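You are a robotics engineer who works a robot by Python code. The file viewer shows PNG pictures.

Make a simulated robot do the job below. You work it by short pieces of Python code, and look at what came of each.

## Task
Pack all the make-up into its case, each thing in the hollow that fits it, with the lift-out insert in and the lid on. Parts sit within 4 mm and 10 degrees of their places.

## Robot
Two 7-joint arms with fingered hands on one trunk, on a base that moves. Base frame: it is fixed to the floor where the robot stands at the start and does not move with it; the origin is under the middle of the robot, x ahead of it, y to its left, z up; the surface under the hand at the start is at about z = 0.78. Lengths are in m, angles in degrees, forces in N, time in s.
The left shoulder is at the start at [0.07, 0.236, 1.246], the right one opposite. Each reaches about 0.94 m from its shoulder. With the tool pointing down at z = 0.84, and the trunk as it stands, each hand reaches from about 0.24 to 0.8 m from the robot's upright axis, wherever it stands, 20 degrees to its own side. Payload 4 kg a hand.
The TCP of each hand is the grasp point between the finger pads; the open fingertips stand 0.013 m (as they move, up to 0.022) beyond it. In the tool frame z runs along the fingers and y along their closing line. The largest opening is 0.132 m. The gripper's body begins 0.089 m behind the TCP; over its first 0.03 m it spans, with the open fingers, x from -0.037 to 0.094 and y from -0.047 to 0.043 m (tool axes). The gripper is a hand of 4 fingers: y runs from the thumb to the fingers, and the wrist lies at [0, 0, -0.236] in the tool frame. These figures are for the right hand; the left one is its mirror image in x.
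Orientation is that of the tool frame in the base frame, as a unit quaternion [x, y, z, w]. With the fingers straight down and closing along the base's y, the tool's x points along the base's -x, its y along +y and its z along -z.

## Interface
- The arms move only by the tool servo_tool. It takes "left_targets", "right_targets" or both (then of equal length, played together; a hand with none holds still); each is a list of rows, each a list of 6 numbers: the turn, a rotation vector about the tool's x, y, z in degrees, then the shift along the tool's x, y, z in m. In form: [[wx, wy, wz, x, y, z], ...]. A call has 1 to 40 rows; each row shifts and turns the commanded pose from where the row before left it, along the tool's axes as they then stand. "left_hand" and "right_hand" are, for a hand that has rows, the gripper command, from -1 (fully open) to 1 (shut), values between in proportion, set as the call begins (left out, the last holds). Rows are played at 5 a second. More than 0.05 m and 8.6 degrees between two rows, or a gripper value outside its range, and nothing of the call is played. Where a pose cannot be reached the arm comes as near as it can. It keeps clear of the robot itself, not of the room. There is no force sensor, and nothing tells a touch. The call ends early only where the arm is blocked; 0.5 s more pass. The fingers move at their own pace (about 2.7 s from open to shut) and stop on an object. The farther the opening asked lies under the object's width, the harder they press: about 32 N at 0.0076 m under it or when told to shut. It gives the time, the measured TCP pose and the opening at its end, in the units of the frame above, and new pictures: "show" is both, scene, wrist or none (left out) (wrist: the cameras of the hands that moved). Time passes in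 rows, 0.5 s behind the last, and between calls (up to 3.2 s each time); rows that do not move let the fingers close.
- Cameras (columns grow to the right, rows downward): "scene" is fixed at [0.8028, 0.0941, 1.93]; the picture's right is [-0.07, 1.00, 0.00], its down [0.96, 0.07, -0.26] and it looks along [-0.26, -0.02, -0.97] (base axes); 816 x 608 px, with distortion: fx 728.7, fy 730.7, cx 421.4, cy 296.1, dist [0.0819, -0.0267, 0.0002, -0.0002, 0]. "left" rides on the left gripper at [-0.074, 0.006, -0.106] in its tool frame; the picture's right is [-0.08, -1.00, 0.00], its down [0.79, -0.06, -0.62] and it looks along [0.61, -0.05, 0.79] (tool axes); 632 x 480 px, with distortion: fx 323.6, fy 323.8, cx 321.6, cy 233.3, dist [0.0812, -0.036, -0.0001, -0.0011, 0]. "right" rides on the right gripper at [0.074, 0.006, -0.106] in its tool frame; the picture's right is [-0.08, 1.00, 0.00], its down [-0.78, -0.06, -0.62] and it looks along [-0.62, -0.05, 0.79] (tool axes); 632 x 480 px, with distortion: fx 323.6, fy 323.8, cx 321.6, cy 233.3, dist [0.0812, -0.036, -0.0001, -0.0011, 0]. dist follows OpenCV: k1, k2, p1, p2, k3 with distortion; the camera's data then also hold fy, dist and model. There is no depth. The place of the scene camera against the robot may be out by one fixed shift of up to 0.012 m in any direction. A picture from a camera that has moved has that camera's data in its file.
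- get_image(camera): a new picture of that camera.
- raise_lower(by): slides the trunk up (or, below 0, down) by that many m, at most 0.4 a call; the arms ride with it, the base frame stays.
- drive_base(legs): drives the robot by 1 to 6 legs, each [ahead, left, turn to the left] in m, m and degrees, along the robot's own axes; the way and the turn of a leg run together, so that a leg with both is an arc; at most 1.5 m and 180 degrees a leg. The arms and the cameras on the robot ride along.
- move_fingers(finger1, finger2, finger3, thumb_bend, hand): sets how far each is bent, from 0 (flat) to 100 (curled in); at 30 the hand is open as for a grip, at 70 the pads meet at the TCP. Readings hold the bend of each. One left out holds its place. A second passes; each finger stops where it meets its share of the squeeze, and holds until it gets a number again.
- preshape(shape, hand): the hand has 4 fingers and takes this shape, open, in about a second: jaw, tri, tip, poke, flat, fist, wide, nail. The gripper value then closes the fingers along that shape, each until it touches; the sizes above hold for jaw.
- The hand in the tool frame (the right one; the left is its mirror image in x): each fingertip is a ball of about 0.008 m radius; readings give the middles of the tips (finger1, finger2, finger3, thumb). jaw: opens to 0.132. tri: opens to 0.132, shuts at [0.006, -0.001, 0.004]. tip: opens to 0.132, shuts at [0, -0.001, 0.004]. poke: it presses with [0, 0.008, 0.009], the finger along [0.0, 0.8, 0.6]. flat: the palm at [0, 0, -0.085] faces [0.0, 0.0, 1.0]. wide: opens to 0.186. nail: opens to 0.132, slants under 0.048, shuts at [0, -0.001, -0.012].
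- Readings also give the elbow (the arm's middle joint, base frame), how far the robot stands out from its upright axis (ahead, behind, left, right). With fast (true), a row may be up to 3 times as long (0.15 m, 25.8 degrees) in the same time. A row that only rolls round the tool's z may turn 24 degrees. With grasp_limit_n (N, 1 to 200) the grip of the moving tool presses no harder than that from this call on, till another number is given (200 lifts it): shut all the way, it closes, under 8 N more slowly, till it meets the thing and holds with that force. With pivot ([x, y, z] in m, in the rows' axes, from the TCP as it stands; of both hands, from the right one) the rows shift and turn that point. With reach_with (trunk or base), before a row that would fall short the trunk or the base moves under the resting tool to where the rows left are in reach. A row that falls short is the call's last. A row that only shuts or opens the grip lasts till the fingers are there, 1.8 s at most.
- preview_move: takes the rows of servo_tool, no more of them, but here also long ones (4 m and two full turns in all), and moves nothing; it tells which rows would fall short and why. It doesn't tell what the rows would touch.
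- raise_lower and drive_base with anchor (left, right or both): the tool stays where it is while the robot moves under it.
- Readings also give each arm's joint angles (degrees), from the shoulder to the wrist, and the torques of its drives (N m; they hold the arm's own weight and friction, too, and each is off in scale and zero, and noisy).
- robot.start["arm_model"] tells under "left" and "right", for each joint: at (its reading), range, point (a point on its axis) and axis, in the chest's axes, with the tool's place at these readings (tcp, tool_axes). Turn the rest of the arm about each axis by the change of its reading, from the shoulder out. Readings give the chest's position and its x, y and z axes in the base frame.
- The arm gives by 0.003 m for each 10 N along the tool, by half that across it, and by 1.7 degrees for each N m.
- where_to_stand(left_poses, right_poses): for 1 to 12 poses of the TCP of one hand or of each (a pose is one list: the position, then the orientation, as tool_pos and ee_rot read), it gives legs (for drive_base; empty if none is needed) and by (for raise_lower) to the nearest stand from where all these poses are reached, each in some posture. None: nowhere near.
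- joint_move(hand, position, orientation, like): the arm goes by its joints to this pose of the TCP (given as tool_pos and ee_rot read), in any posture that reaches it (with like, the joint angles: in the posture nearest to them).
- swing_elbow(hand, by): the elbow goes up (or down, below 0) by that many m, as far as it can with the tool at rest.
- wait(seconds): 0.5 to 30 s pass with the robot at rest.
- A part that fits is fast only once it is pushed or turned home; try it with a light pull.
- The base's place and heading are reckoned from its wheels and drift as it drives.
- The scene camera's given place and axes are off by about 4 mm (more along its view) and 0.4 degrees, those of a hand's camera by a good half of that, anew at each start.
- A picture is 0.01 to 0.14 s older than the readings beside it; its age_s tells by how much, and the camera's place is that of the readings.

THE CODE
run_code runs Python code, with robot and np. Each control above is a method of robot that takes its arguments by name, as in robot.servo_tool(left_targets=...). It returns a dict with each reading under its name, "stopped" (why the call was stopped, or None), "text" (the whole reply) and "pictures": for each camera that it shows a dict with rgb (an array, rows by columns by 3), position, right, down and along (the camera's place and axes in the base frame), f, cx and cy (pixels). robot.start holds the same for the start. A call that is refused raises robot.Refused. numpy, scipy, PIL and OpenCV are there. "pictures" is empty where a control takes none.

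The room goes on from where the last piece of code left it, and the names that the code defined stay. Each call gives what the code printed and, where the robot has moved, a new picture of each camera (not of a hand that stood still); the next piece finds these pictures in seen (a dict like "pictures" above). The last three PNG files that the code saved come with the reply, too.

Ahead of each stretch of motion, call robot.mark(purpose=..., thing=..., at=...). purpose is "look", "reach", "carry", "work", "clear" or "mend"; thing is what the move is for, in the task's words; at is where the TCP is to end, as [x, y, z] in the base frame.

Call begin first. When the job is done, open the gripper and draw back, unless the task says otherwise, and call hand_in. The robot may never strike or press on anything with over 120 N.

Request:
begin()

```text
The code runs in /workdir/runs/start0.
time: 0.0
left_tool_pos: [0.337, 0.4058, 1.0959]
left_ee_rot: [-0.001, 1.0, -0.001, -0.001]
left_opening: 0.1318
left_shape: jaw
left_bend: [30.0, 30.0, 30.0, 30.0]
left_fingertips: [[-0.0231, 0.0736, 0.005], [0.0003, 0.074, 0.0051], [0.0227, 0.0738, 0.0055], [-0.0007, -0.0751, 0.0038]]
left_joint angles: [10.2, 127.8, 0.6, 133.8, -69.9, 34.2, -133.2]
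left_joint torques: [6.44, 11.91, 7.38, -4.04, -0.04, -0.19, -0.03]
left_elbow: [0.0634, 0.5098, 1.4582]
right_tool_pos: [0.486, 0.0166, 1.103]
right_ee_rot: [0.0, 1.0, -0.001, -0.001]
right_opening: 0.1317
right_shape: jaw
right_bend: [30.0, 30.0, 30.0, 30.0]
right_fingertips: [[0.0231, 0.0735, 0.005], [-0.0004, 0.0745, 0.0049], [-0.0225, 0.0739, 0.0046], [0.0, -0.0751, 0.004]]
right_joint angles: [120.8, 8.0, -99.3, 93.1, -83.7, 30.1, 84.2]
right_joint torques: [15.27, 2.78, 8.63, -3.1, -0.02, -0.15, -0.09]
right_elbow: [0.3704, -0.2533, 1.4192]
trunk travel left (down, up): [-0.725, 0.215]
robot x, y, heading: [-0.0026, -0.0009, -0.2]
stands out: [0.531, 0.288, 0.597, 0.313]
chest position: [0.0038, 0.0015, 1.2449]
chest axes: [[1.0, 0.0, -0.0027], [0.0, 1.0, -0.0016], [0.0027, 0.0016, 1.0]]
at 0 s; pictures: scene, right, left
```

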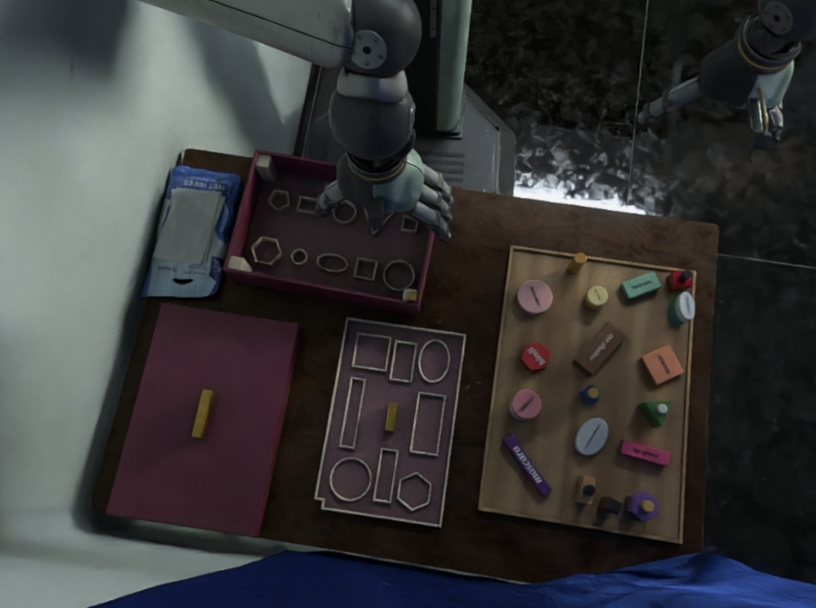

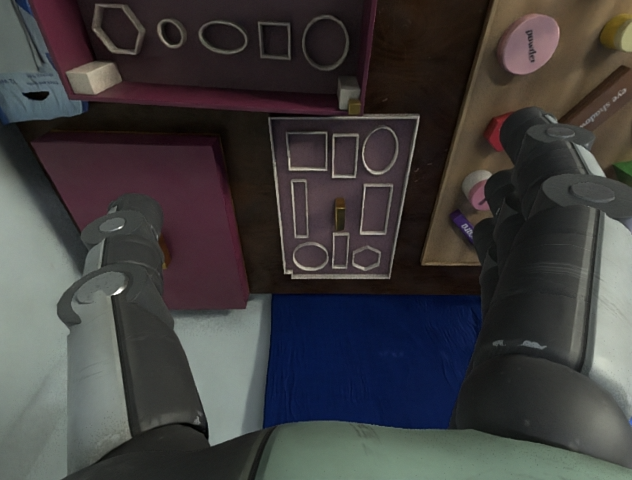

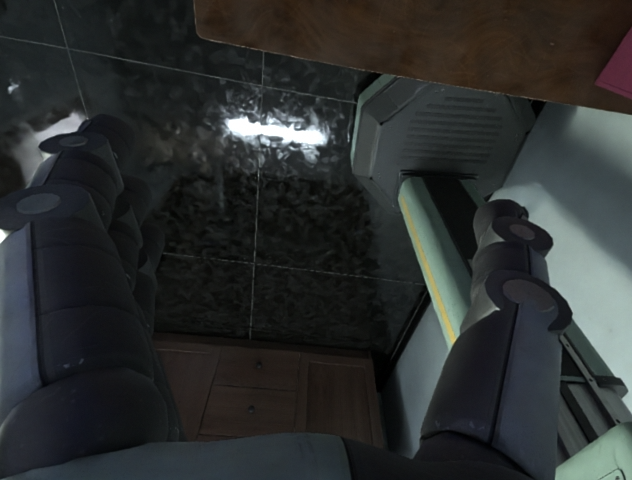

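```python
import cv2, json
from PIL import Image
S=robot.start
print(S.keys())
for k,v in S['pictures'].items():
    print(k,{kk:(vv if kk!='rgb' else vv.shape) for kk,vv in v.items()})
print(S['arm_model'])
def crop(img,box,s,name,gamma=1.0):
    x0,y0,x1,y1=box
    c=img[y0:y1,x0:x1]
    c=cv2.resize(c,None,fx=s,fy=s,interpolation=cv2.INTER_CUBIC)
    c=(255*(c/255.)**gamma).astype(np.uint8)
    Image.fromarray(c).save(name)
sc=S['pictures']['scene']['rgb']
crop(sc,(470,230,720,560),4,'a.png',0.7)
crop(sc,(210,135,460,330),5,'b.png',0.6)
crop(sc,(300,305,480,540),5,'c.png',0.7)
```

```text
dict_keys(['stopped', 'text', 'time', 'left_tool_pos', 'left_ee_rot', 'left_opening', 'left_shape', 'left_bend', 'left_fingertips', 'left_joint angles', 'left_joint torques', 'left_elbow', 'right_tool_pos', 'right_ee_rot', 'right_opening', 'right_shape', 'right_bend', 'right_fingertips', 'right_joint angles', 'right_joint torques', 'right_elbow', 'trunk travel left (down, up)', 'robot x, y, heading', 'stands out', 'chest position', 'chest axes', 'pictures', 'arm_model'])
scene {'position': array([0.8028, 0.0941, 1.93  ]), 'right': array([-0.0739,  0.9973,  0.    ]), 'down': array([ 0.9637,  0.0714, -0.2573]), 'along': array([-0.2566, -0.019 , -0.9663]), 'f': 728.7, 'cx': 421.4, 'cy': 296.1, 'fy': 730.7, 'dist': array([ 0.0819, -0.0267,  0.0002, -0.0002,  0.    ]), 'model': 'radial', 'age_s': 0.075, 'rgb': (608, 816, 3)}
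right {'position': array([0.4111, 0.0231, 1.2097]), 'right': array([ 0.0772,  0.997 , -0.0016]), 'down': array([ 0.7854, -0.0598,  0.6162]), 'along': array([ 0.6142, -0.0488, -0.7876]), 'f': 323.6, 'cx': 321.6, 'cy': 233.3, 'fy': 323.8, 'dist': array([ 0.0812, -0.036 , -0.0001, -0.0011,  0.    ]), 'model': 'radial', 'age_s': 0.083, 'rgb': (480, 632, 3)}
left {'position': array([0.4109, 0.4103, 1.2037]), 'right': array([ 7.620e-02, -9.971e-01,  4.000e-04]), 'down': array([-0.7842, -0.0597,  0.6176]), 'along': array([-0.6157, -0.0474, -0.7865]), 'f': 323.6, 'cx': 321.6, 'cy': 233.3, 'fy': 323.8, 'dist': array([ 0.0812, -0.036 , -0.0001, -0.0011,  0.    ]), 'model': 'radial', 'age_s': 0.08, 'rgb': (480, 632, 3)}
{'left': {'at': [10.16, 127.8, 0.64, 133.79, -69.86, 34.21, -133.19], 'range': [[-66.0, 170.0], [-23.0, 147.0], [-147.0, 147.0], [2.0, 144.0], [-84.0, 84.0], [-115.0, 115.0], [-172.0, 172.0]], 'point': [[0.0666, 0.1603, 0.0007], [0.0666, 0.2335, 0.0008], [0.0552, 0.3158, 0.0638], [0.0593, 0.5074, 0.2166], [0.2981, 0.3707, 0.1552], [0.3305, 0.401, 0.0905], [0.3308, 0.4012, 0.0355]], 'axis': [[0.0, -1.0, -0.0016], [0.9838, -0.0003, 0.1791], [0.1098, -0.7892, -0.6043], [0.1526, 0.6141, -0.7743], [-0.6005, -0.5647, -0.5662], [-0.6844, 0.7291, -0.0013], [-0.0043, -0.0023, 1.0]], 'slides': [False, False, False, False, False, False, False], 'tcp': [0.3316, 0.4016, -0.1458], 'tool_axes': [[-1.0, -0.0001, -0.0043], [-0.0001, 1.0, 0.0023], [0.0043, 0.0023, -1.0]]}, 'right': {'at': [120.83, 8.05, -99.29, 93.08, -83.67, 30.11, 84.21], 'range': [[-66.0, 170.0], [-23.0, 147.0], [-147.0, 147.0], [2.0, 144.0], [-84.0, 84.0], [-115.0, 115.0], [-172.0, 172.0]], 'point': [[0.0666, -0.1642, 0.0002], [0.0666, -0.2375, 0.0001], [0.1551, -0.2522, 0.0532], [0.3678, -0.2557, 0.175], [0.4384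, 0.0171, 0.1648], [0.4778, 0.0132, 0.0971], [0.4781, 0.0133, 0.0421]], 'axis': [[0.0, -1.0, -0.0016], [0.5148, 0.0014, -0.8573], [0.8489, -0.1408, 0.5095], [-0.4887, 0.1584, 0.8579], [0.8584, -0.0881, 0.5053], [0.1008, 0.9949, 0.0022], [0.0045, 0.0018, -1.0]], 'slides': [False, False, False, False, False, False, False], 'tcp': [0.4789, 0.0136, -0.1392], 'tool_axes': [[-1.0, 0.0, -0.0045], [0.0, 1.0, 0.0018], [0.0045, 0.0018, -1.0]]}}
at 0 s; pictures: a.png, b.png, c.png
```

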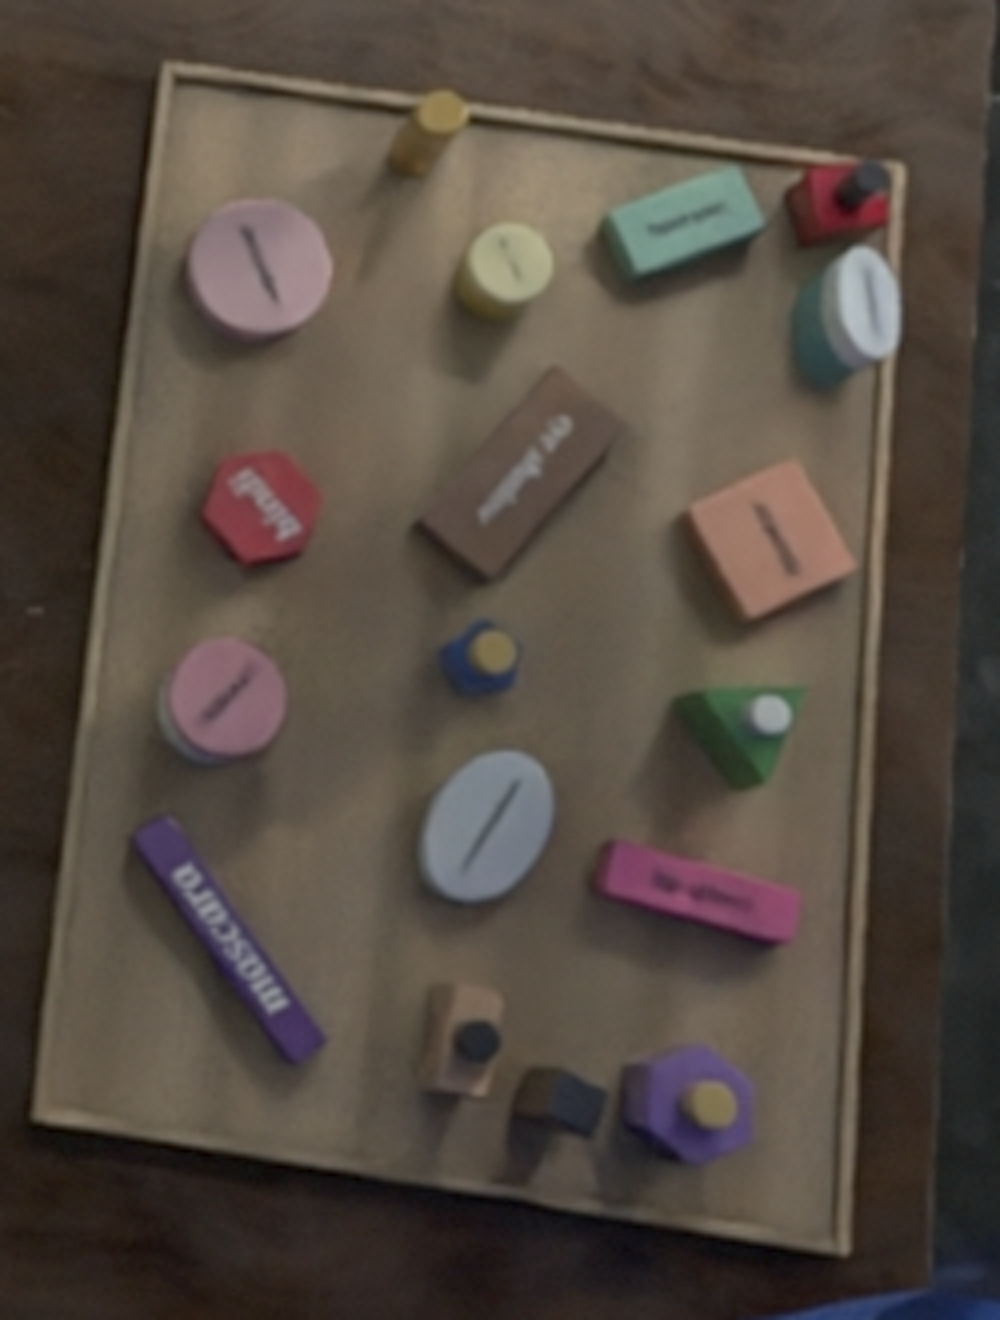

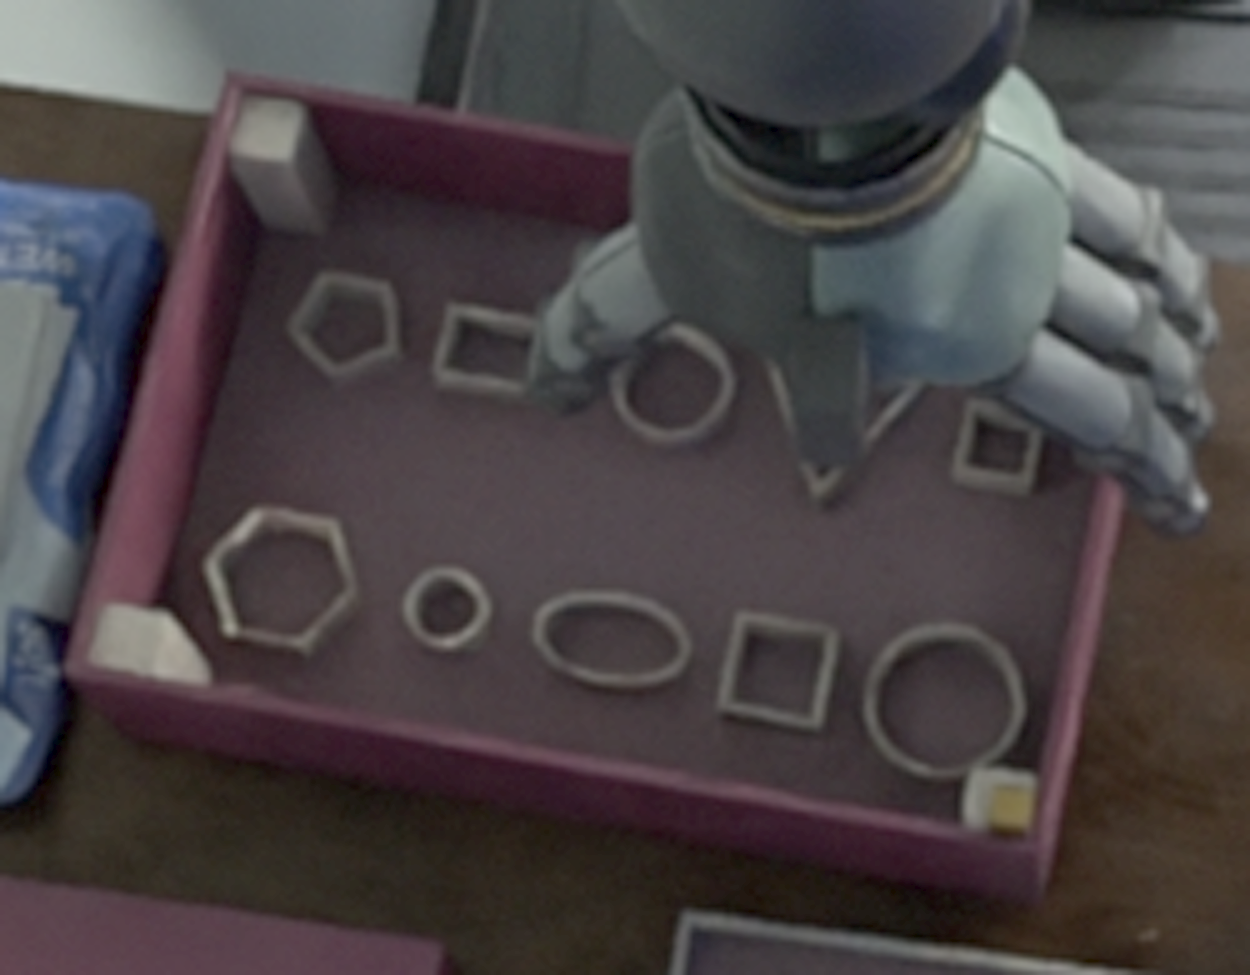

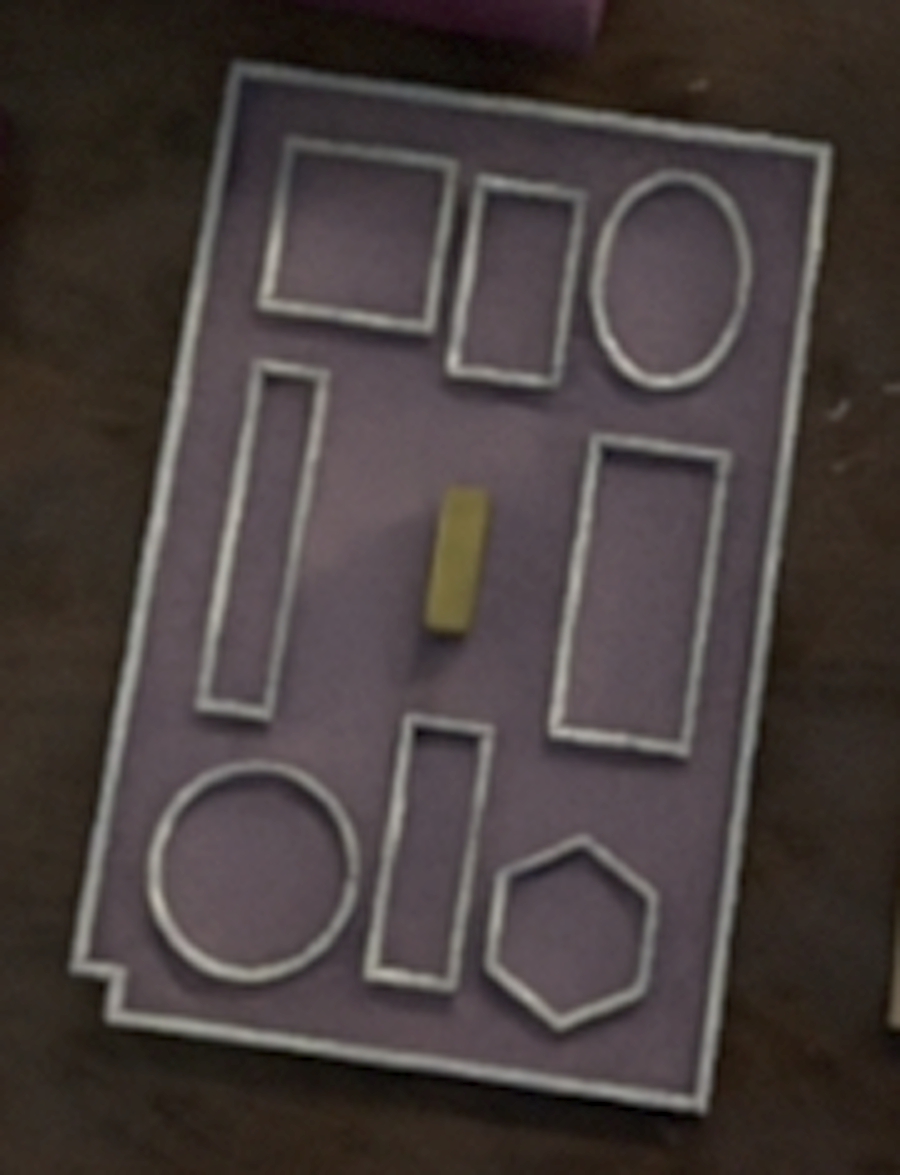

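```python
from scipy.spatial.transform import Rotation as Rot
from scipy.optimize import least_squares
rr=S['pictures']['right']['rgb']
crop(rr,(0,0,420,320),3,'a.png',0.6)
crop(rr,(400,0,632,300),4,'b.png',0.7)
crop(sc,(90,150,320,550),3,'c.png',0.7)
def camK(p): return np.array([[p['f'],0,p['cx']],[0,p['fy'],p['cy']],[0,0,1.]])
def camR(p):
    R=np.array([p['right'],p['down'],p['along']],float)
    u,s,vt=np.linalg.svd(R); return u@vt
def proj(p,X):
    X=np.atleast_2d(np.array(X,float))
    c=(X-p['position'])@camR(p).T
    x=c[:,0]/c[:,2]; y=c[:,1]/c[:,2]
    k1,k2,p1,p2,k3=p['dist']; r2=x*x+y*y
    d=1+k1*r2+k2*r2*r2+k3*r2**3
    xd=x*d+2*p1*x*y+p2*(r2+2*x*x); yd=y*d+p1*(r2+2*y*y)+2*p2*x*y
    return np.c_[p['f']*xd+p['cx'],p['fy']*yd+p['cy']]
def ray(p,uv):
    uv=np.atleast_2d(np.array(uv,float))
    n=cv2.undistortPointsIter(uv.reshape(-1,1,2),camK(p),np.array(p['dist']),None,None,(3,50,1e-10)).reshape(-1,2) if hasattr(cv2,'undistortPointsIter') else cv2.undistortPoints(uv.reshape(-1,1,2),camK(p),np.array(p['dist'])).reshape(-1,2)
    d=np.c_[n,np.ones(len(n))]@camR(p)
    return d/np.linalg.norm(d,axis=1,keepdims=True)
def onz(p,uv,z):
    d=ray(p,uv); t=(z-p['position'][2])/d[:,2]
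    return p['position']+d*t[:,None]
def tri(obs):
    A=np.zeros((3,3));b=np.zeros(3)
    for p,uv in obs:
        d=ray(p,uv)[0];M=np.eye(3)-np.outer(d,d);A+=M;b+=M@p['position']
    X=np.linalg.solve(A,b)
    return X,[np.round(proj(p,X)[0]-uv,1) for p,uv in obs]
P0=S['pictures']['scene'];W0=S['pictures']['right']
for n,a,b in [('ins near-left',(347,318),(269,117)),('ins near-right',(466,334.5),(419,115)),('ins far right',(441.5,527),(390,278)),('tray far left',(478,510),(421,264)),('gold key',(412,296),(355,106)),('hexc',(266,250),(118,28)),('bigc',(399,275),(325,42))]:
    print(n,tri([(P0,a),(W0,b)]))
```

```text
ins near-left (array([ 0.54510556, -0.04935495,  0.79352821]), [array([-3.1, -0.7]), array([4.1, 0. ])])
ins near-right (array([0.55881147, 0.14208094, 0.78364898]), [array([-3.5,  1.1]), array([ 4.7, -1.9])])
ins far right (array([0.85137474, 0.12100358, 0.78935231]), [array([-4.4,  0.5]), array([ 3.6, -0.6])])
tray far left (array([0.82398986, 0.17457797, 0.78484508]), [array([-4.1,  0.8]), array([ 3.6, -0.7])])
gold key (array([0.519412  , 0.05401956, 0.85604159]), [array([-3.1,  0.3]), array([ 4.4, -1.2])])
hexc (array([ 0.44397943, -0.18709243,  0.80595331]), [array([-1.6, -1.4]), array([3.8, 1.8])])
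bigc (array([0.46917578, 0.02729447, 0.79409594]), [array([-3.4,  0.1]), array([ 5. , -1.2])])
at 0 s; pictures: a.png, b.png, c.png
```

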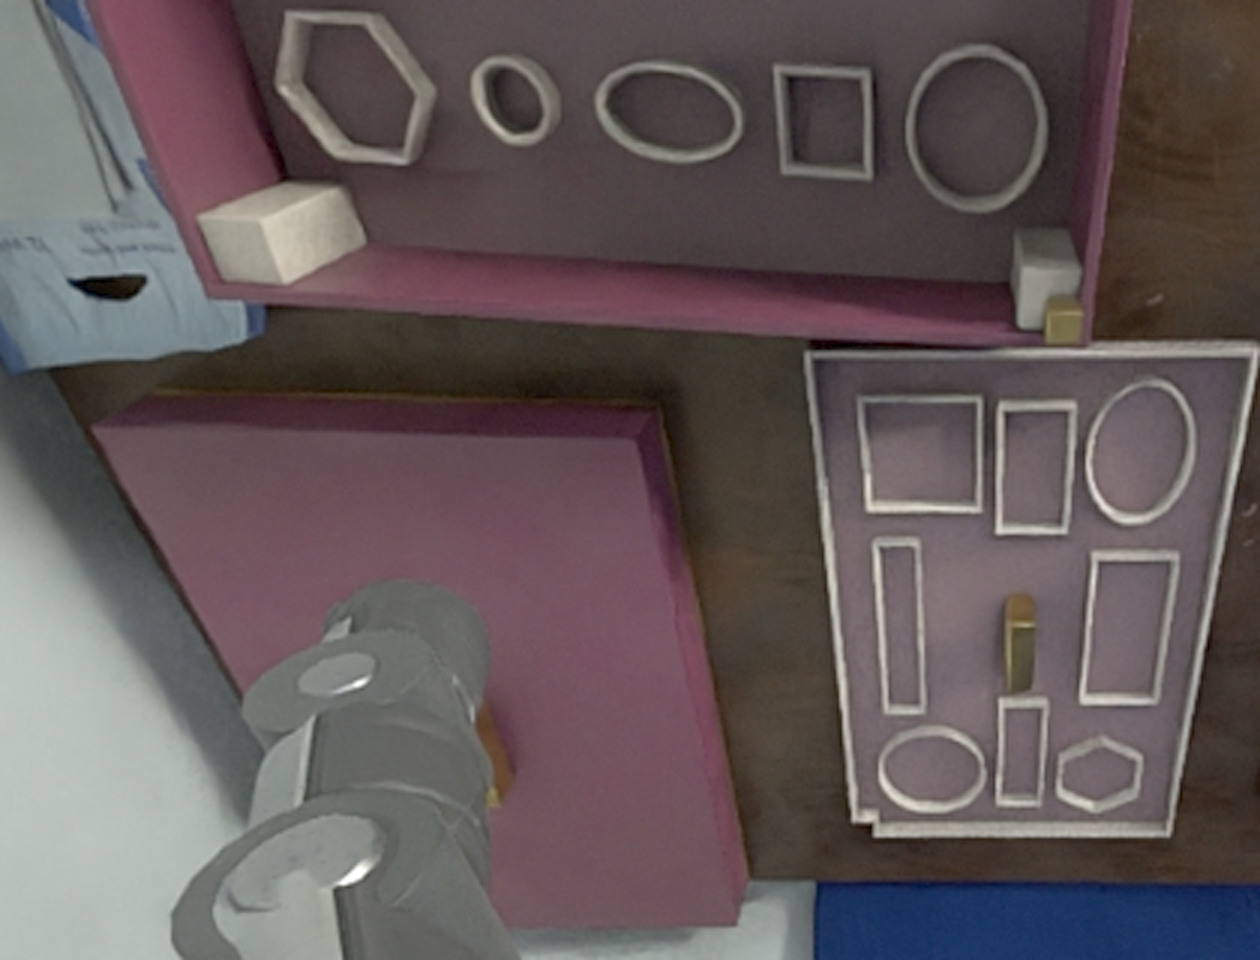

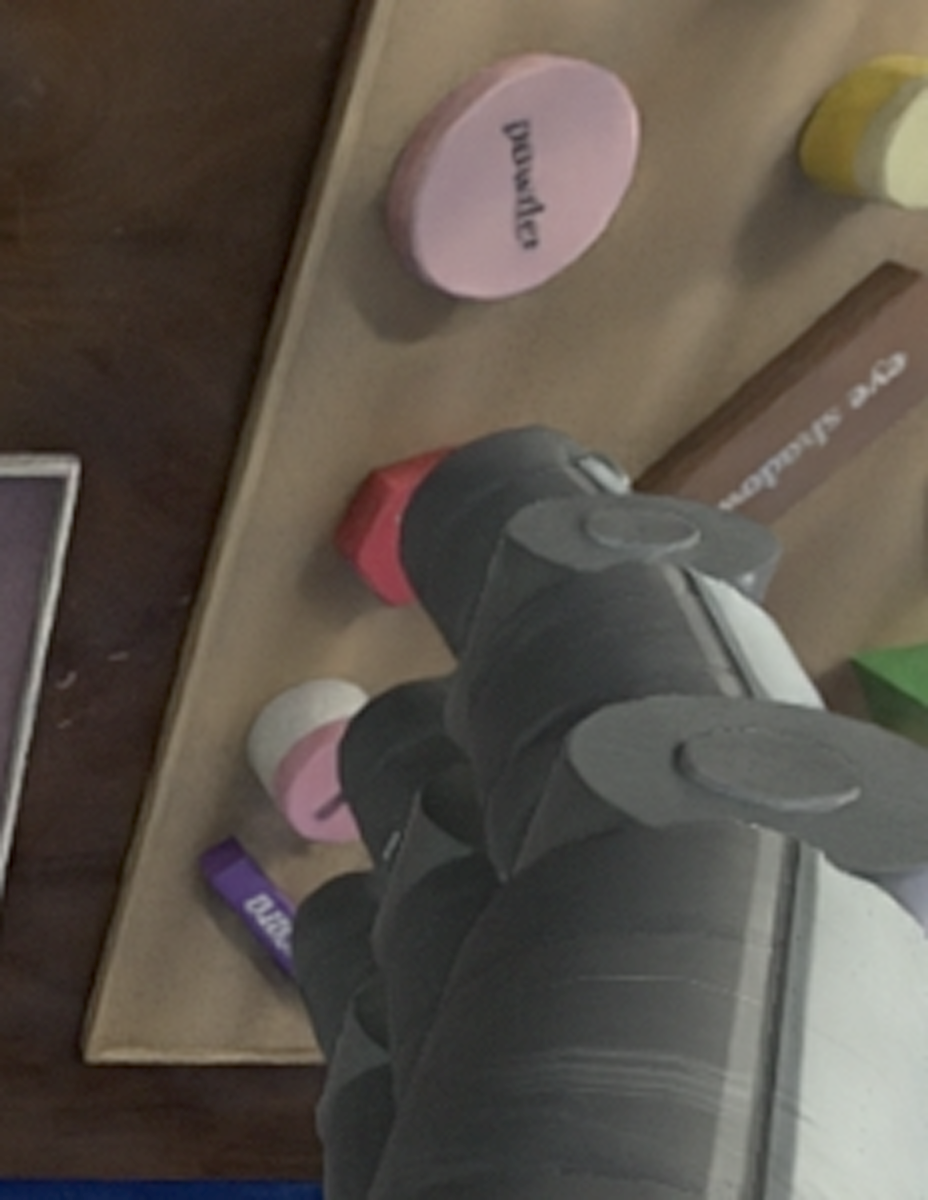

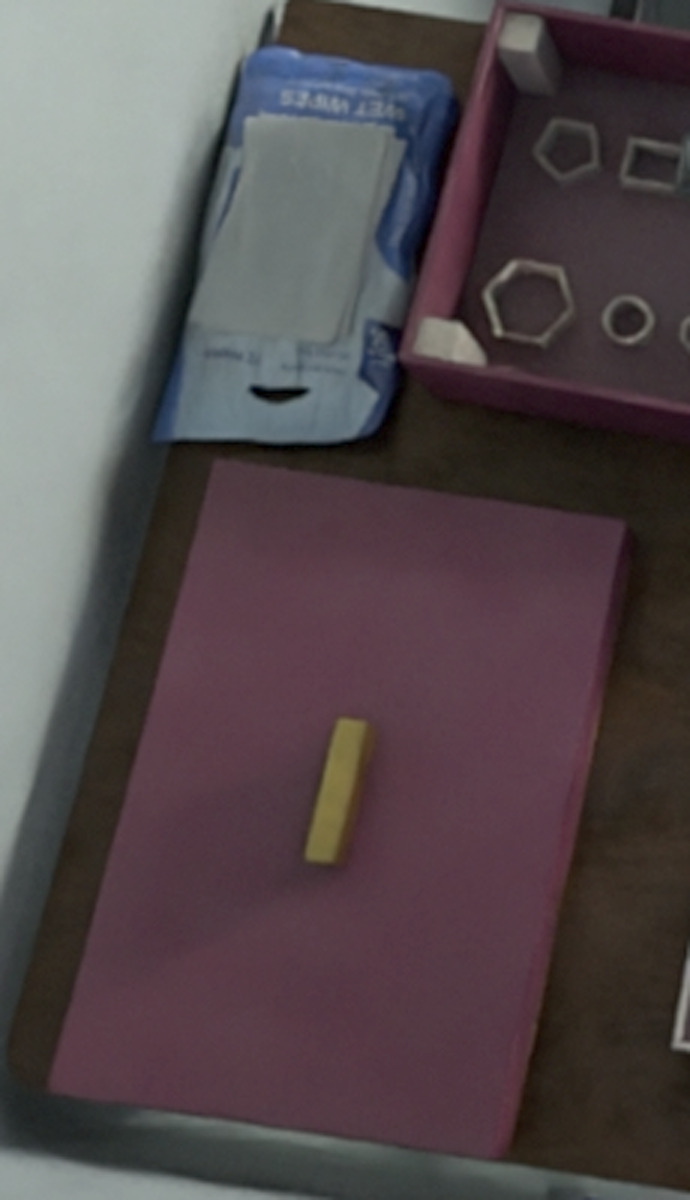

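```python
import time
L0=S['pictures']['left']
print('table edge scene',onz(P0,[(183,150),(718,225),(703,552),(95,515)],0.78).round(3))
print('table edge left',onz(L0,[(196,36),(400,75),(630,113)],0.78).round(3))
for z in (0.2,0.25,0.3):
    print('base',z,onz(L0,[(358,92),(353,168),(385,208),(380,76),(530,105),(531,140),(495,195)],z).round(3).tolist())
    print('base scene',z,onz(P0,[(465,87),(516,135),(513,195),(322,70),(302,150)],z).round(3).tolist())
crop(L0['rgb'],(300,0,632,300),3,'a.png',0.5)
crop(sc,(280,0,816,230),2,'b.png',0.5)
items_px={'lipstick':(573,270),'powder':(534,298),'balm':(594,300),'green':(640,288),'polish':(676,282),'teal':(677,315),'bindi':(535,357),'eye':(599,349),'orange':(661,365),'blue':(589,395),'tri':(653,412),'cream':(524,406),'oval':(591,437),'gloss':(644,453),'mascara':(527,465),'found':(584,489),'black':(604,504),'hexp':(638,506)}
for k,v in items_px.items(): print(k,(onz(P0,v,0.79)[0]+[0,-0.011,0]).round(3))
print('case',onz(P0,[(256,149),(224,270),(421,304)],0.87).round(3))
print('hollows',onz(P0,[(279,200),(308,205),(344,212),(376,218),(409,224),(266,250),(299,256),(332,263),(366,269),(399,275)],0.795).round(3))
print('insert',onz(P0,[(347,318),(466,334),(441,527),(391,417)],0.79).round(3))
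print('lid',onz(P0,[(161,303),(299,323),(258,535),(106,513),(202,413)],0.81).round(3))
```

```text
table edge scene [[ 0.271 -0.353  0.78 ]
 [ 0.34   0.552  0.78 ]
 [ 0.853  0.512  0.78 ]
 [ 0.867 -0.387  0.78 ]]
table edge left [[0.344 0.544 0.78 ]
 [0.324 0.31  0.78 ]
 [0.299 0.015 0.78 ]]
base 0.2 [[0.153, 0.284, 0.2], [-0.086, 0.265, 0.2], [-0.238, 0.125, 0.2], [0.199, 0.228, 0.2], [0.149, -0.225, 0.2], [0.046, -0.278, 0.2], [-0.156, -0.251, 0.2]]
base scene 0.2 [[-0.233, 0.133, 0.2], [-0.105, 0.273, 0.2], [0.062, 0.273, 0.2], [-0.254, -0.248, 0.2], [-0.022, -0.276, 0.2]]
base 0.25 [[0.166, 0.29, 0.25], [-0.061, 0.272, 0.25], [-0.206, 0.139, 0.25], [0.21, 0.237, 0.25], [0.162, -0.193, 0.25], [0.065, -0.244, 0.25], [-0.128, -0.218, 0.25]]
base scene 0.25 [[-0.203, 0.132, 0.25], [-0.079, 0.268, 0.25], [0.083, 0.268, 0.25], [-0.224, -0.239, 0.25], [0.002, -0.265, 0.25]]
base 0.3 [[0.179, 0.297, 0.3], [-0.037, 0.279, 0.3], [-0.174, 0.153, 0.3], [0.22, 0.247, 0.3], [0.175, -0.161, 0.3], [0.083, -0.21, 0.3], [-0.1, -0.185, 0.3]]
base scene 0.3 [[-0.174, 0.131, 0.3], [-0.053, 0.263, 0.3], [0.104, 0.263, 0.3], [-0.193, -0.229, 0.3], [0.026, -0.255, 0.3]]
lipstick [0.438 0.304 0.79 ]
powder [0.49  0.242 0.79 ]
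balm [0.486 0.338 0.79 ]
green [0.461 0.411 0.79 ]
polish [0.446 0.468 0.79 ]
teal [0.501 0.469 0.79 ]
bindi [0.586 0.247 0.79 ]
eye [0.565 0.347 0.79 ]
orange [0.583 0.443 0.79 ]
blue [0.639 0.332 0.79 ]
tri [0.657 0.43  0.79 ]
cream [0.664 0.232 0.79 ]
oval [0.703 0.336 0.79 ]
gloss [0.72  0.415 0.79 ]
mascara [0.752 0.24  0.79 ]
found [0.78  0.326 0.79 ]
black [0.799 0.356 0.79 ]
hexp [0.797 0.406 0.79 ]
case [[ 0.302 -0.205  0.87 ]
 [ 0.503 -0.227  0.87 ]
 [ 0.534  0.074  0.87 ]]
hollows [[ 0.354 -0.177  0.795]
 [ 0.36  -0.128  0.795]
 [ 0.367 -0.067  0.795]
 [ 0.374 -0.013  0.795]
 [ 0.38   0.042  0.795]
 [ 0.443 -0.187  0.795]
 [ 0.449 -0.132  0.795]
 [ 0.457 -0.078  0.795]
 [ 0.463 -0.021  0.795]
 [ 0.469  0.033  0.795]]
insert [[ 0.545 -0.045  0.79 ]
 [ 0.557  0.147  0.79 ]
 [ 0.85   0.127  0.79 ]
 [ 0.696  0.039  0.79 ]]
lid [[ 0.547 -0.335  0.81 ]
 [ 0.563 -0.116  0.81 ]
 [ 0.879 -0.137  0.81 ]
 [ 0.862 -0.359  0.81 ]
 [ 0.712 -0.245  0.81 ]]
at 0 s; pictures: a.png, b.png
```

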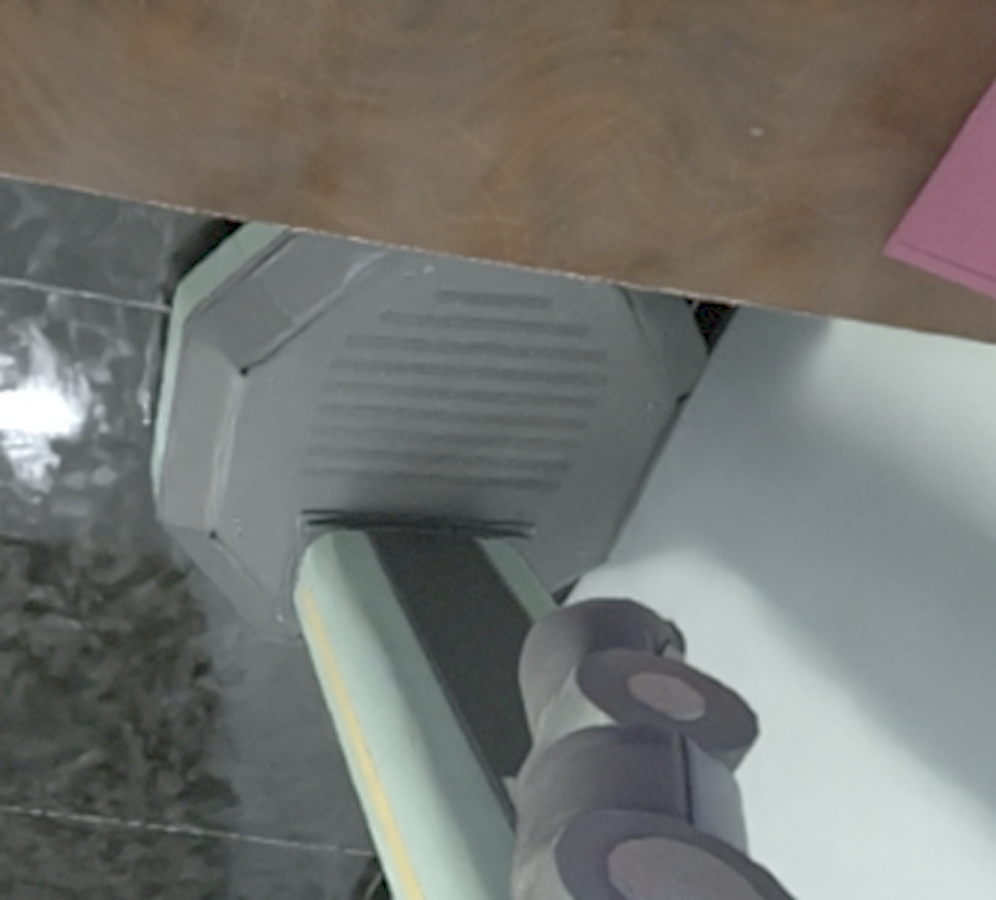

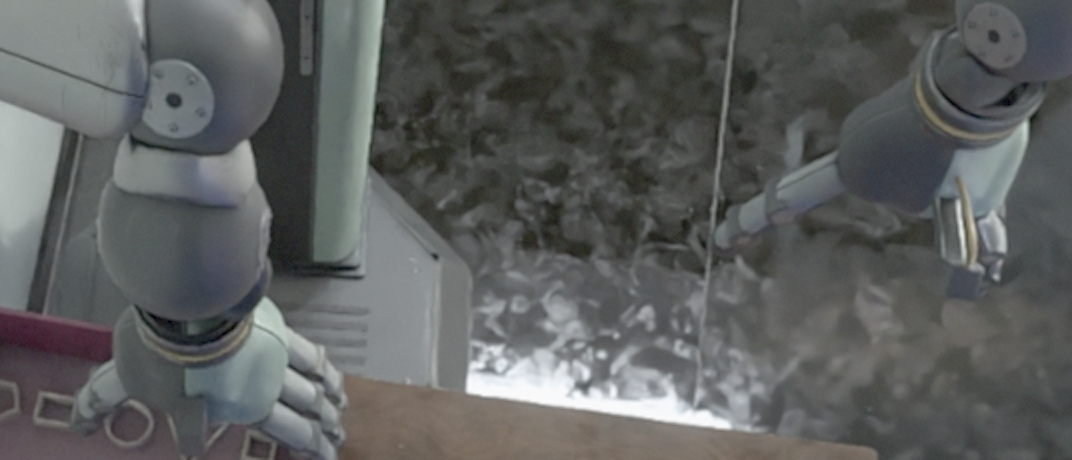

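```python
print('wall foot',onz(P0,[(303,150),(312,110),(322,70)],0.0).round(3).tolist(),onz(L0,[(386,352),(420,305)],0.0).round(3).tolist())
AM=S['arm_model']
def fk(side,q,full=False):
    m=AM[side];R=np.eye(3);t=np.zeros(3);pts=[]
    for i in range(7):
        a=np.array(m['axis'][i]);a=a/np.linalg.norm(a);p=np.array(m['point'][i])
        pts.append(R@p+t)
        Ri=Rot.from_rotvec(a*np.radians(q[i]-m['at'][i])).as_matrix()
        t=R@(p-Ri@p)+t;R=R@Ri
    T=R@np.array(m['tcp'])+t;Rt=R@np.array(m['tool_axes']).T
    return (T,Rt,np.array(pts)) if full else (T,Rt)
print(fk('left',AM['left']['at']))
for q4 in (2,10,20,40,60):
    q=list(AM['left']['at']);q[3]=q4
    T,Rt,pts=fk('left',q,True);print(q4,np.linalg.norm(pts[5]-pts[1]))
R0=np.diag([-1.,1,-1])
def Rz(a): return Rot.from_euler('z',a,degrees=True).as_matrix()
def Rdown(psi): return Rz(psi)@R0
def quat(R): return Rot.from_matrix(R).as_quat().tolist()
def pose(p,psi): return [float(x) for x in p]+quat(Rdown(psi))
lp=[pose(p,180) for p in [(0.797,0.406,0.83),(0.446,0.468,0.83),(0.354,-0.188,0.83),(0.443,-0.198,0.83),(0.797,0.406,0.93),(0.354,-0.188,0.95)]]
print(robot.where_to_stand(left_poses=lp)['text'])
print(robot.where_to_stand(left_poses=lp+[pose((0.712,-0.256,0.84),180)])['text'])
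print(robot.where_to_stand(left_poses=lp,right_poses=[pose((0.712,-0.256,0.84),0)])['text'])
```

```text
wall foot [[-0.117, -0.316, 0.0], [-0.245, -0.304, 0.0], [-0.376, -0.288, 0.0]] [[-1.482, -0.157, 0.0], [-1.003, -0.257, 0.0]]
(array([ 0.3316,  0.4016, -0.1458]), array([[-1.0e+00, -1.0e-04,  4.3e-03],
       [-1.0e-04,  1.0e+00,  2.3e-03],
       [-4.3e-03,  2.3e-03, -1.0e+00]]))
2 0.6596618563418285
10 0.6616408902326145
20 0.6596549409189045
40 0.6409225029165295
60 0.6030745019513017
legs: [[0.075, 0.075, 0.0], [0.0, 0.0, -60.0]]
by: -0.1
legs: [[0.075, 0.075, 0.0], [0.0, 0.0, -60.0]]
by: -0.1
legs: [[0.075, 0.0, 0.0], [0.0, 0.0, -15.0]]
by: -0.1
at 0 s; pictures: scene
```

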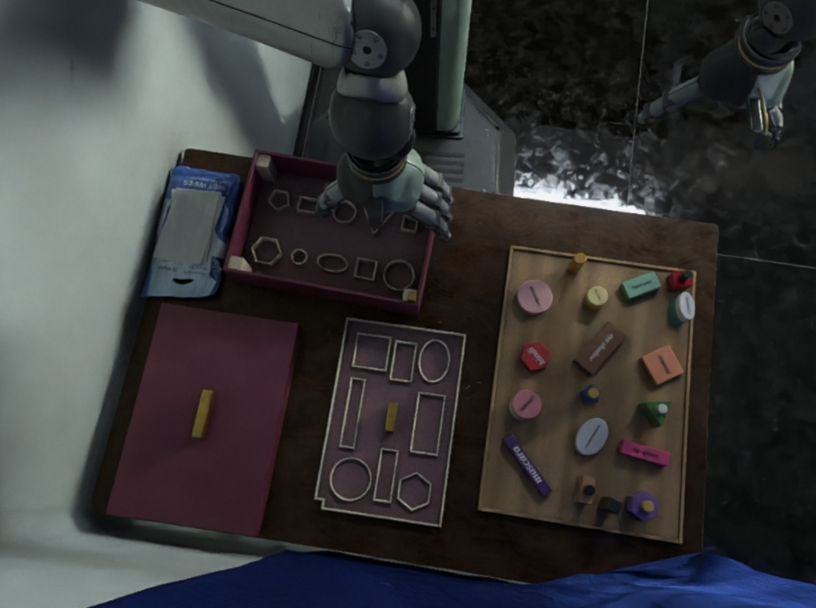

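```python
from scipy.spatial.transform import Slerp
ST={'last':S}
def cur(side,r=None):
    r=r or ST['last']
    return np.array(r[side+'_tool_pos'],float),Rot.from_quat(r[side+'_ee_rot']).as_matrix()
def yaw_of(R): return np.degrees(np.arctan2(-R[0,1],R[1,1]))
def rows_from(poses,p0,Rp):
    rows=[]
    for p,R in poses:
        w=Rot.from_matrix(Rp.T@R).as_rotvec(degrees=True)
        rows.append([float(x) for x in np.r_[w,Rp.T@(np.array(p)-p0)]]);p0=np.array(p);Rp=R
    return rows
p,R=cur('left')
N=22
poses=[(p+(np.array([0.32,0.37,1.05])-p)*i/N,Rdown(180*i/N)) for i in range(1,N+1)]
r=robot.preview_move(left_targets=rows_from(poses,p,R))
print(r.keys());print(r['text'])
```

```text
dict_keys(['stopped', 'text', 'every row is in reach', 'left fingertips at the last pose, as now bent (base frame)', 'pictures'])
every row is in reach
left fingertips at the last pose, as now bent (base frame): [[0.296, 0.294, 1.046], [0.319, 0.294, 1.046], [0.342, 0.294, 1.046], [0.32, 0.444, 1.047]]
at 0 s; pictures: scene
```

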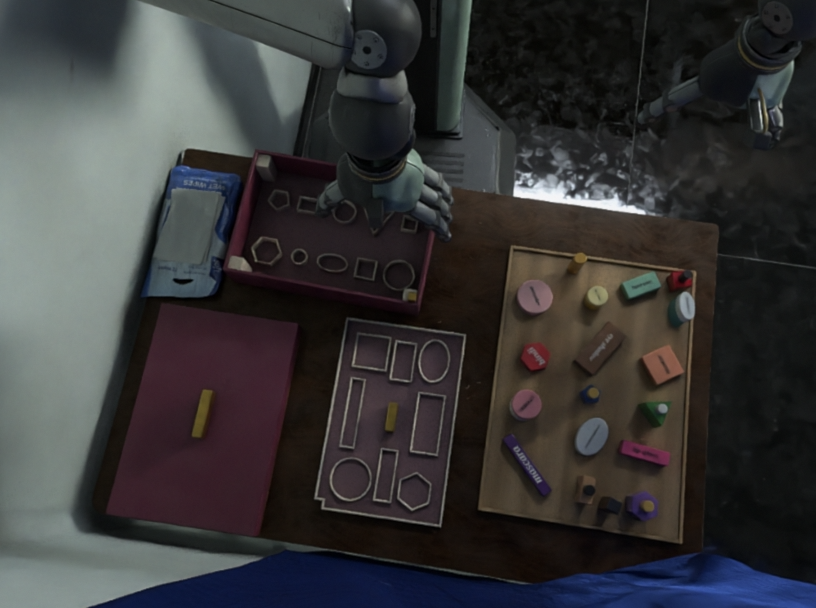

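```python
RNG={s:np.array(AM[s]['range']) for s in ('left','right')}
def ik(side,p,R,q0,free7=False,w=1e-4):
    lo,hi=RNG[side].T.copy()
    if free7: lo[6]=-720;hi[6]=720
    def f(q):
        T,Rt=fk(side,q)
        return np.r_[(T-p)*10,Rot.from_matrix(R.T@Rt).as_rotvec()*2,(q-q0)*w]
    s=least_squares(f,np.clip(q0,lo+.01,hi-.01),bounds=(lo,hi),max_nfev=80)
    return s.x,np.linalg.norm(s.fun[:6])
print(fk('left',[0]*7,True)); print(fk('right',[0]*7,True))
def to_chest(p,R,stand):
    x,y,h,dz=stand
    return Rz(-h)@(np.array(p)-[x,y,1.2449+dz]),Rz(-h)@R
tg={'hexp':(0.797,0.406,0.83),'hexpUp':(0.78,0.39,0.92),'polish':(0.446,0.468,0.83),'lip':(0.438,0.304,0.83),'lipUp':(0.438,0.304,0.93),'pent':(0.354,-0.188,0.83),'pentUp':(0.354,-0.188,0.95),'sq':(0.38,0.03,0.83),'sqUp':(0.38,0.03,0.95),'insUp':(0.41,-0.08,1.0),'lid':(0.712,-0.256,0.84)}
for stand in [(0.075,0.03,-15,-0.1),(0.0,0.1,-40,-0.1),(0.05,0.1,-30,-0.1),(0.1,0.05,0,-0.1)]:
    print(stand)
    for k,p in tg.items():
        pc,Rc=to_chest(p,Rdown(180),stand)
        q,e=ik('left',pc,Rc,np.array([60,60,60,90,-70,50,0.]),True)
        print('  ',k,q.round(0),round(e,3),fk('left',q,True)[2][3].round(2))
```

```text
(array([ 0.06913841,  0.23495006, -0.94147439]), array([[-2.13636205e-04,  9.99998492e-01,  2.87604532e-03],
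       [ 1.00000798e+00,  1.99199982e-04,  1.58004100e-03],
       [ 1.57965890e-03,  2.87676701e-03, -1.00000651e+00]]), array([[ 6.66000000e-02,  1.60300000e-01,  7.00000000e-04],
       [ 6.65969801e-02,  2.33500000e-01,  8.00268458e-04],
       [ 6.69272123e-02,  2.33648596e-01, -1.03469185e-01],
       [ 9.89418162e-02,  2.34068502e-01, -3.46471446e-01],
       [ 6.82864365e-02,  2.34481900e-01, -6.26725557e-01],
       [ 6.85723843e-02,  2.34607241e-01, -7.05171988e-01],
       [ 6.86339687e-02,  2.34684007e-01, -7.60173081e-01]]))
(array([ 0.06907266, -0.23589549, -0.94222195]), array([[ 8.89190695e-05,  9.99998312e-01,  2.57035766e-03],
       [ 1.00000887e+00, -1.01086748e-04,  1.58282248e-03],
       [ 1.58305369e-03,  2.57017485e-03, -1.00000719e+00]]), array([[ 6.66000000e-02, -1.64200000e-01,  2.00000000e-04],
       [ 6.66148382e-02, -2.37499958e-01,  7.38641957e-05],
       [ 6.68791010e-02, -2.37349538e-01, -1.04175153e-01],
       [ 9.89702129e-02, -2.36955116e-01, -3.47195286e-01],
       [ 6.82927492e-02, -2.36464225e-01, -6.27493149e-01],
       [ 6.85437504e-02, -2.36279077e-01, -7.05919948e-01],
       [ 6.86329895e-02, -2.36198307e-01, -7.60920725e-01]]))
(0.075, 0.03, -15, -0.1)
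   hexp [-66. 139.  23.  57. -53.  41.  35.] 0.0 [0.33 0.45 0.09]
   hexpUp [-56. 137.  31.  61. -71.  38.  26.] 0.0 [0.3  0.46 0.13]
   polish [-66.  54.  70. 129. -84. -11.  19.] 0.64 [-0.09  0.53 -0.08]
   lip [-23.  95.  19. 144. -84.   2.  71.] 0.093 [0.11 0.58 0.03]
   lipUp [  4. 107.  10. 144. -84.  25.  71.] 0.166 [0.09 0.56 0.11]
   pent [-66. 147.  63. 137. -35.   0. 117.] 1.662 [0.35 0.4  0.11]
   pentUp [-66. 147.  83. 136. -48.  12. 127.] 1.417 [0.35 0.4  0.12]
   sq [-66. 147.  64. 144. -58.   3. 122.] 0.362 [0.35 0.4  0.11]
   sqUp [-62. 147.  90. 144. -74.  26. 131.] 0.176 [0.34 0.4  0.15]
   insUp [-58. 147.  89. 133. -65.  26. 125.] 0.679 [0.33 0.4  0.16]
   lid [ 103.  -23. -147.   36.  -42.   52.   96.] 0.292 [0.38 0.08 0.04]
(0.0, 0.1, -40, -0.1)
   hexp [-54. 114.  17.  52. -66.  34.  24.] 0.0 [0.2  0.55 0.06]
   hexpUp [-37. 114.  16.  56. -81.  29.  20.] 0.0 [0.18 0.55 0.1 ]
   polish [-66.  19.  83. 132. -84. -17.   9.] 0.855 [-0.22  0.38 -0.13]
   lip [-66.  47.  67. 144. -84. -13.  52.] 0.747 [-0.13  0.51 -0.1 ]
   lipUp [-66.  39.  88. 144. -84.   8.  46.] 1.249 [-0.16  0.48 -0.1 ]
   pent [ 95.  14. -96. 102. -84.   4. 128.] 0.0 [0.41 0.28 0.03]
   pentUp [-66. 147.  82. 120. -68.  17. 131.] 0.637 [0.35 0.4  0.12]
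   sq [-53. 143.  45. 142. -55.   3. 135.] 0.0 [0.31 0.42 0.16]
   sqUp [-31. 140.  49. 144. -57.  27. 136.] 0.0 [0.23 0.44 0.23]
   insUp [-56. 147.  80. 119. -84.  29. 125.] 0.004 [0.32 0.4  0.17]
   lid [  96.   -2. -147.   23.  -57.   52.   82.] 0.269 [0.41 0.2  0.01]
(0.05, 0.1, -30, -0.1)
   hexp [-57. 119.  27.  65. -66.  28.  32.] 0.0 [0.23 0.53 0.08]
   hexpUp [-42. 120.  25.  70. -78.  28.  31.] 0.0 [0.21 0.53 0.12]
   polish [-66.  28.  77. 138. -84. -16.  15.] 0.829 [-0.2   0.42 -0.13]
   lip [ 58.  98. -63. 144. -84.   5.  77.] 0.285 [0.06 0.58 0.02]
   lipUp [ 29. 110. -17. 144. -84.  29.  77.] 0.366 [0.04 0.56 0.11]
   pent [ 95.  -3. -95.  96. -84.   4. 129.] 0.0 [0.41 0.18 0.03]
   pentUp [-66. 147.  81. 127. -54.  14. 132.] 1.18 [0.35 0.4  0.12]
   sq [-66. 147.  64. 142. -62.   2. 135.] 0.201 [0.35 0.4  0.11]
   sqUp [-63. 147.  89. 141. -80.  25. 141.] 0.024 [0.34 0.4  0.14]
   insUp [-61. 147.  88. 125. -75.  26. 129.] 0.476 [0.34 0.4  0.15]
   lid [  97.  -15. -147.   24.  -54.   52.   88.] 0.298 [0.4  0.13 0.01]
(0.1, 0.05, 0, -0.1)
   hexp [  95.   16. -128.   24.  -78.   36.   11.] 0.001 [0.41 0.3  0.01]
   hexpUp [-66. 147.  55.  64. -73.  26.  30.] 0.235 [0.35 0.4  0.11]
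   polish [-20.  99.  14. 129. -79.   3.  42.] 0.0 [0.12 0.58 0.05]
   lip [-48. 130.  38. 142. -59.   2.  81.] 0.0 [0.26 0.49 0.14]
   lipUp [-54. 120.  72. 144. -84.  22.  82.] 0.004 [0.23 0.52 0.11]
   pent [-66. 147.  64. 143. -27.  -1. 106.] 2.428 [0.35 0.4  0.11]
   pentUp [-66. 147.  82. 141. -36.   8. 118.] 2.14 [0.35 0.4  0.12]
   sq [-66. 147.  64. 144. -47.   1. 108.] 0.935 [0.35 0.4  0.11]
   sqUp [-64. 147.  90. 144. -62.  20. 120.] 0.729 [0.34 0.4  0.14]
   insUp [-61. 147.  89. 136. -51.  20. 118.] 1.33 [0.34 0.4  0.15]
   lid [  95.  -23. -104.   44.  -61.   12.   72.] 0.881 [0.37 0.07 0.02]
at 0 s; pictures: none, as the robot has not moved
```

```python
def axes0(side):
    m=AM[side];R=np.eye(3);out=[]
    for i in range(7):
        a=np.array(m['axis'][i]);out.append(R@a)
        R=R@Rot.from_rotvec(a/np.linalg.norm(a)*np.radians(-m['at'][i])).as_matrix()
    return np.array(out)
for s in('left','right'):print(axes0(s).round(2).tolist())
```

```text
[[0.0, -1.0, -0.0], [1.0, -0.0, 0.0], [-0.0, -0.0, 1.0], [0.0, -1.0, -0.0], [1.0, 0.0, 0.0], [0.0, -1.0, -0.0], [-0.0, -0.0, 1.0]]
[[0.0, -1.0, -0.0], [-1.0, 0.0, -0.0], [0.0, 0.0, -1.0], [-0.0, -1.0, -0.0], [-1.0, 0.0, -0.0], [-0.0, -1.0, -0.0], [0.0, 0.0, -1.0]]
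at 0 s; pictures: none, as the robot has not moved
```

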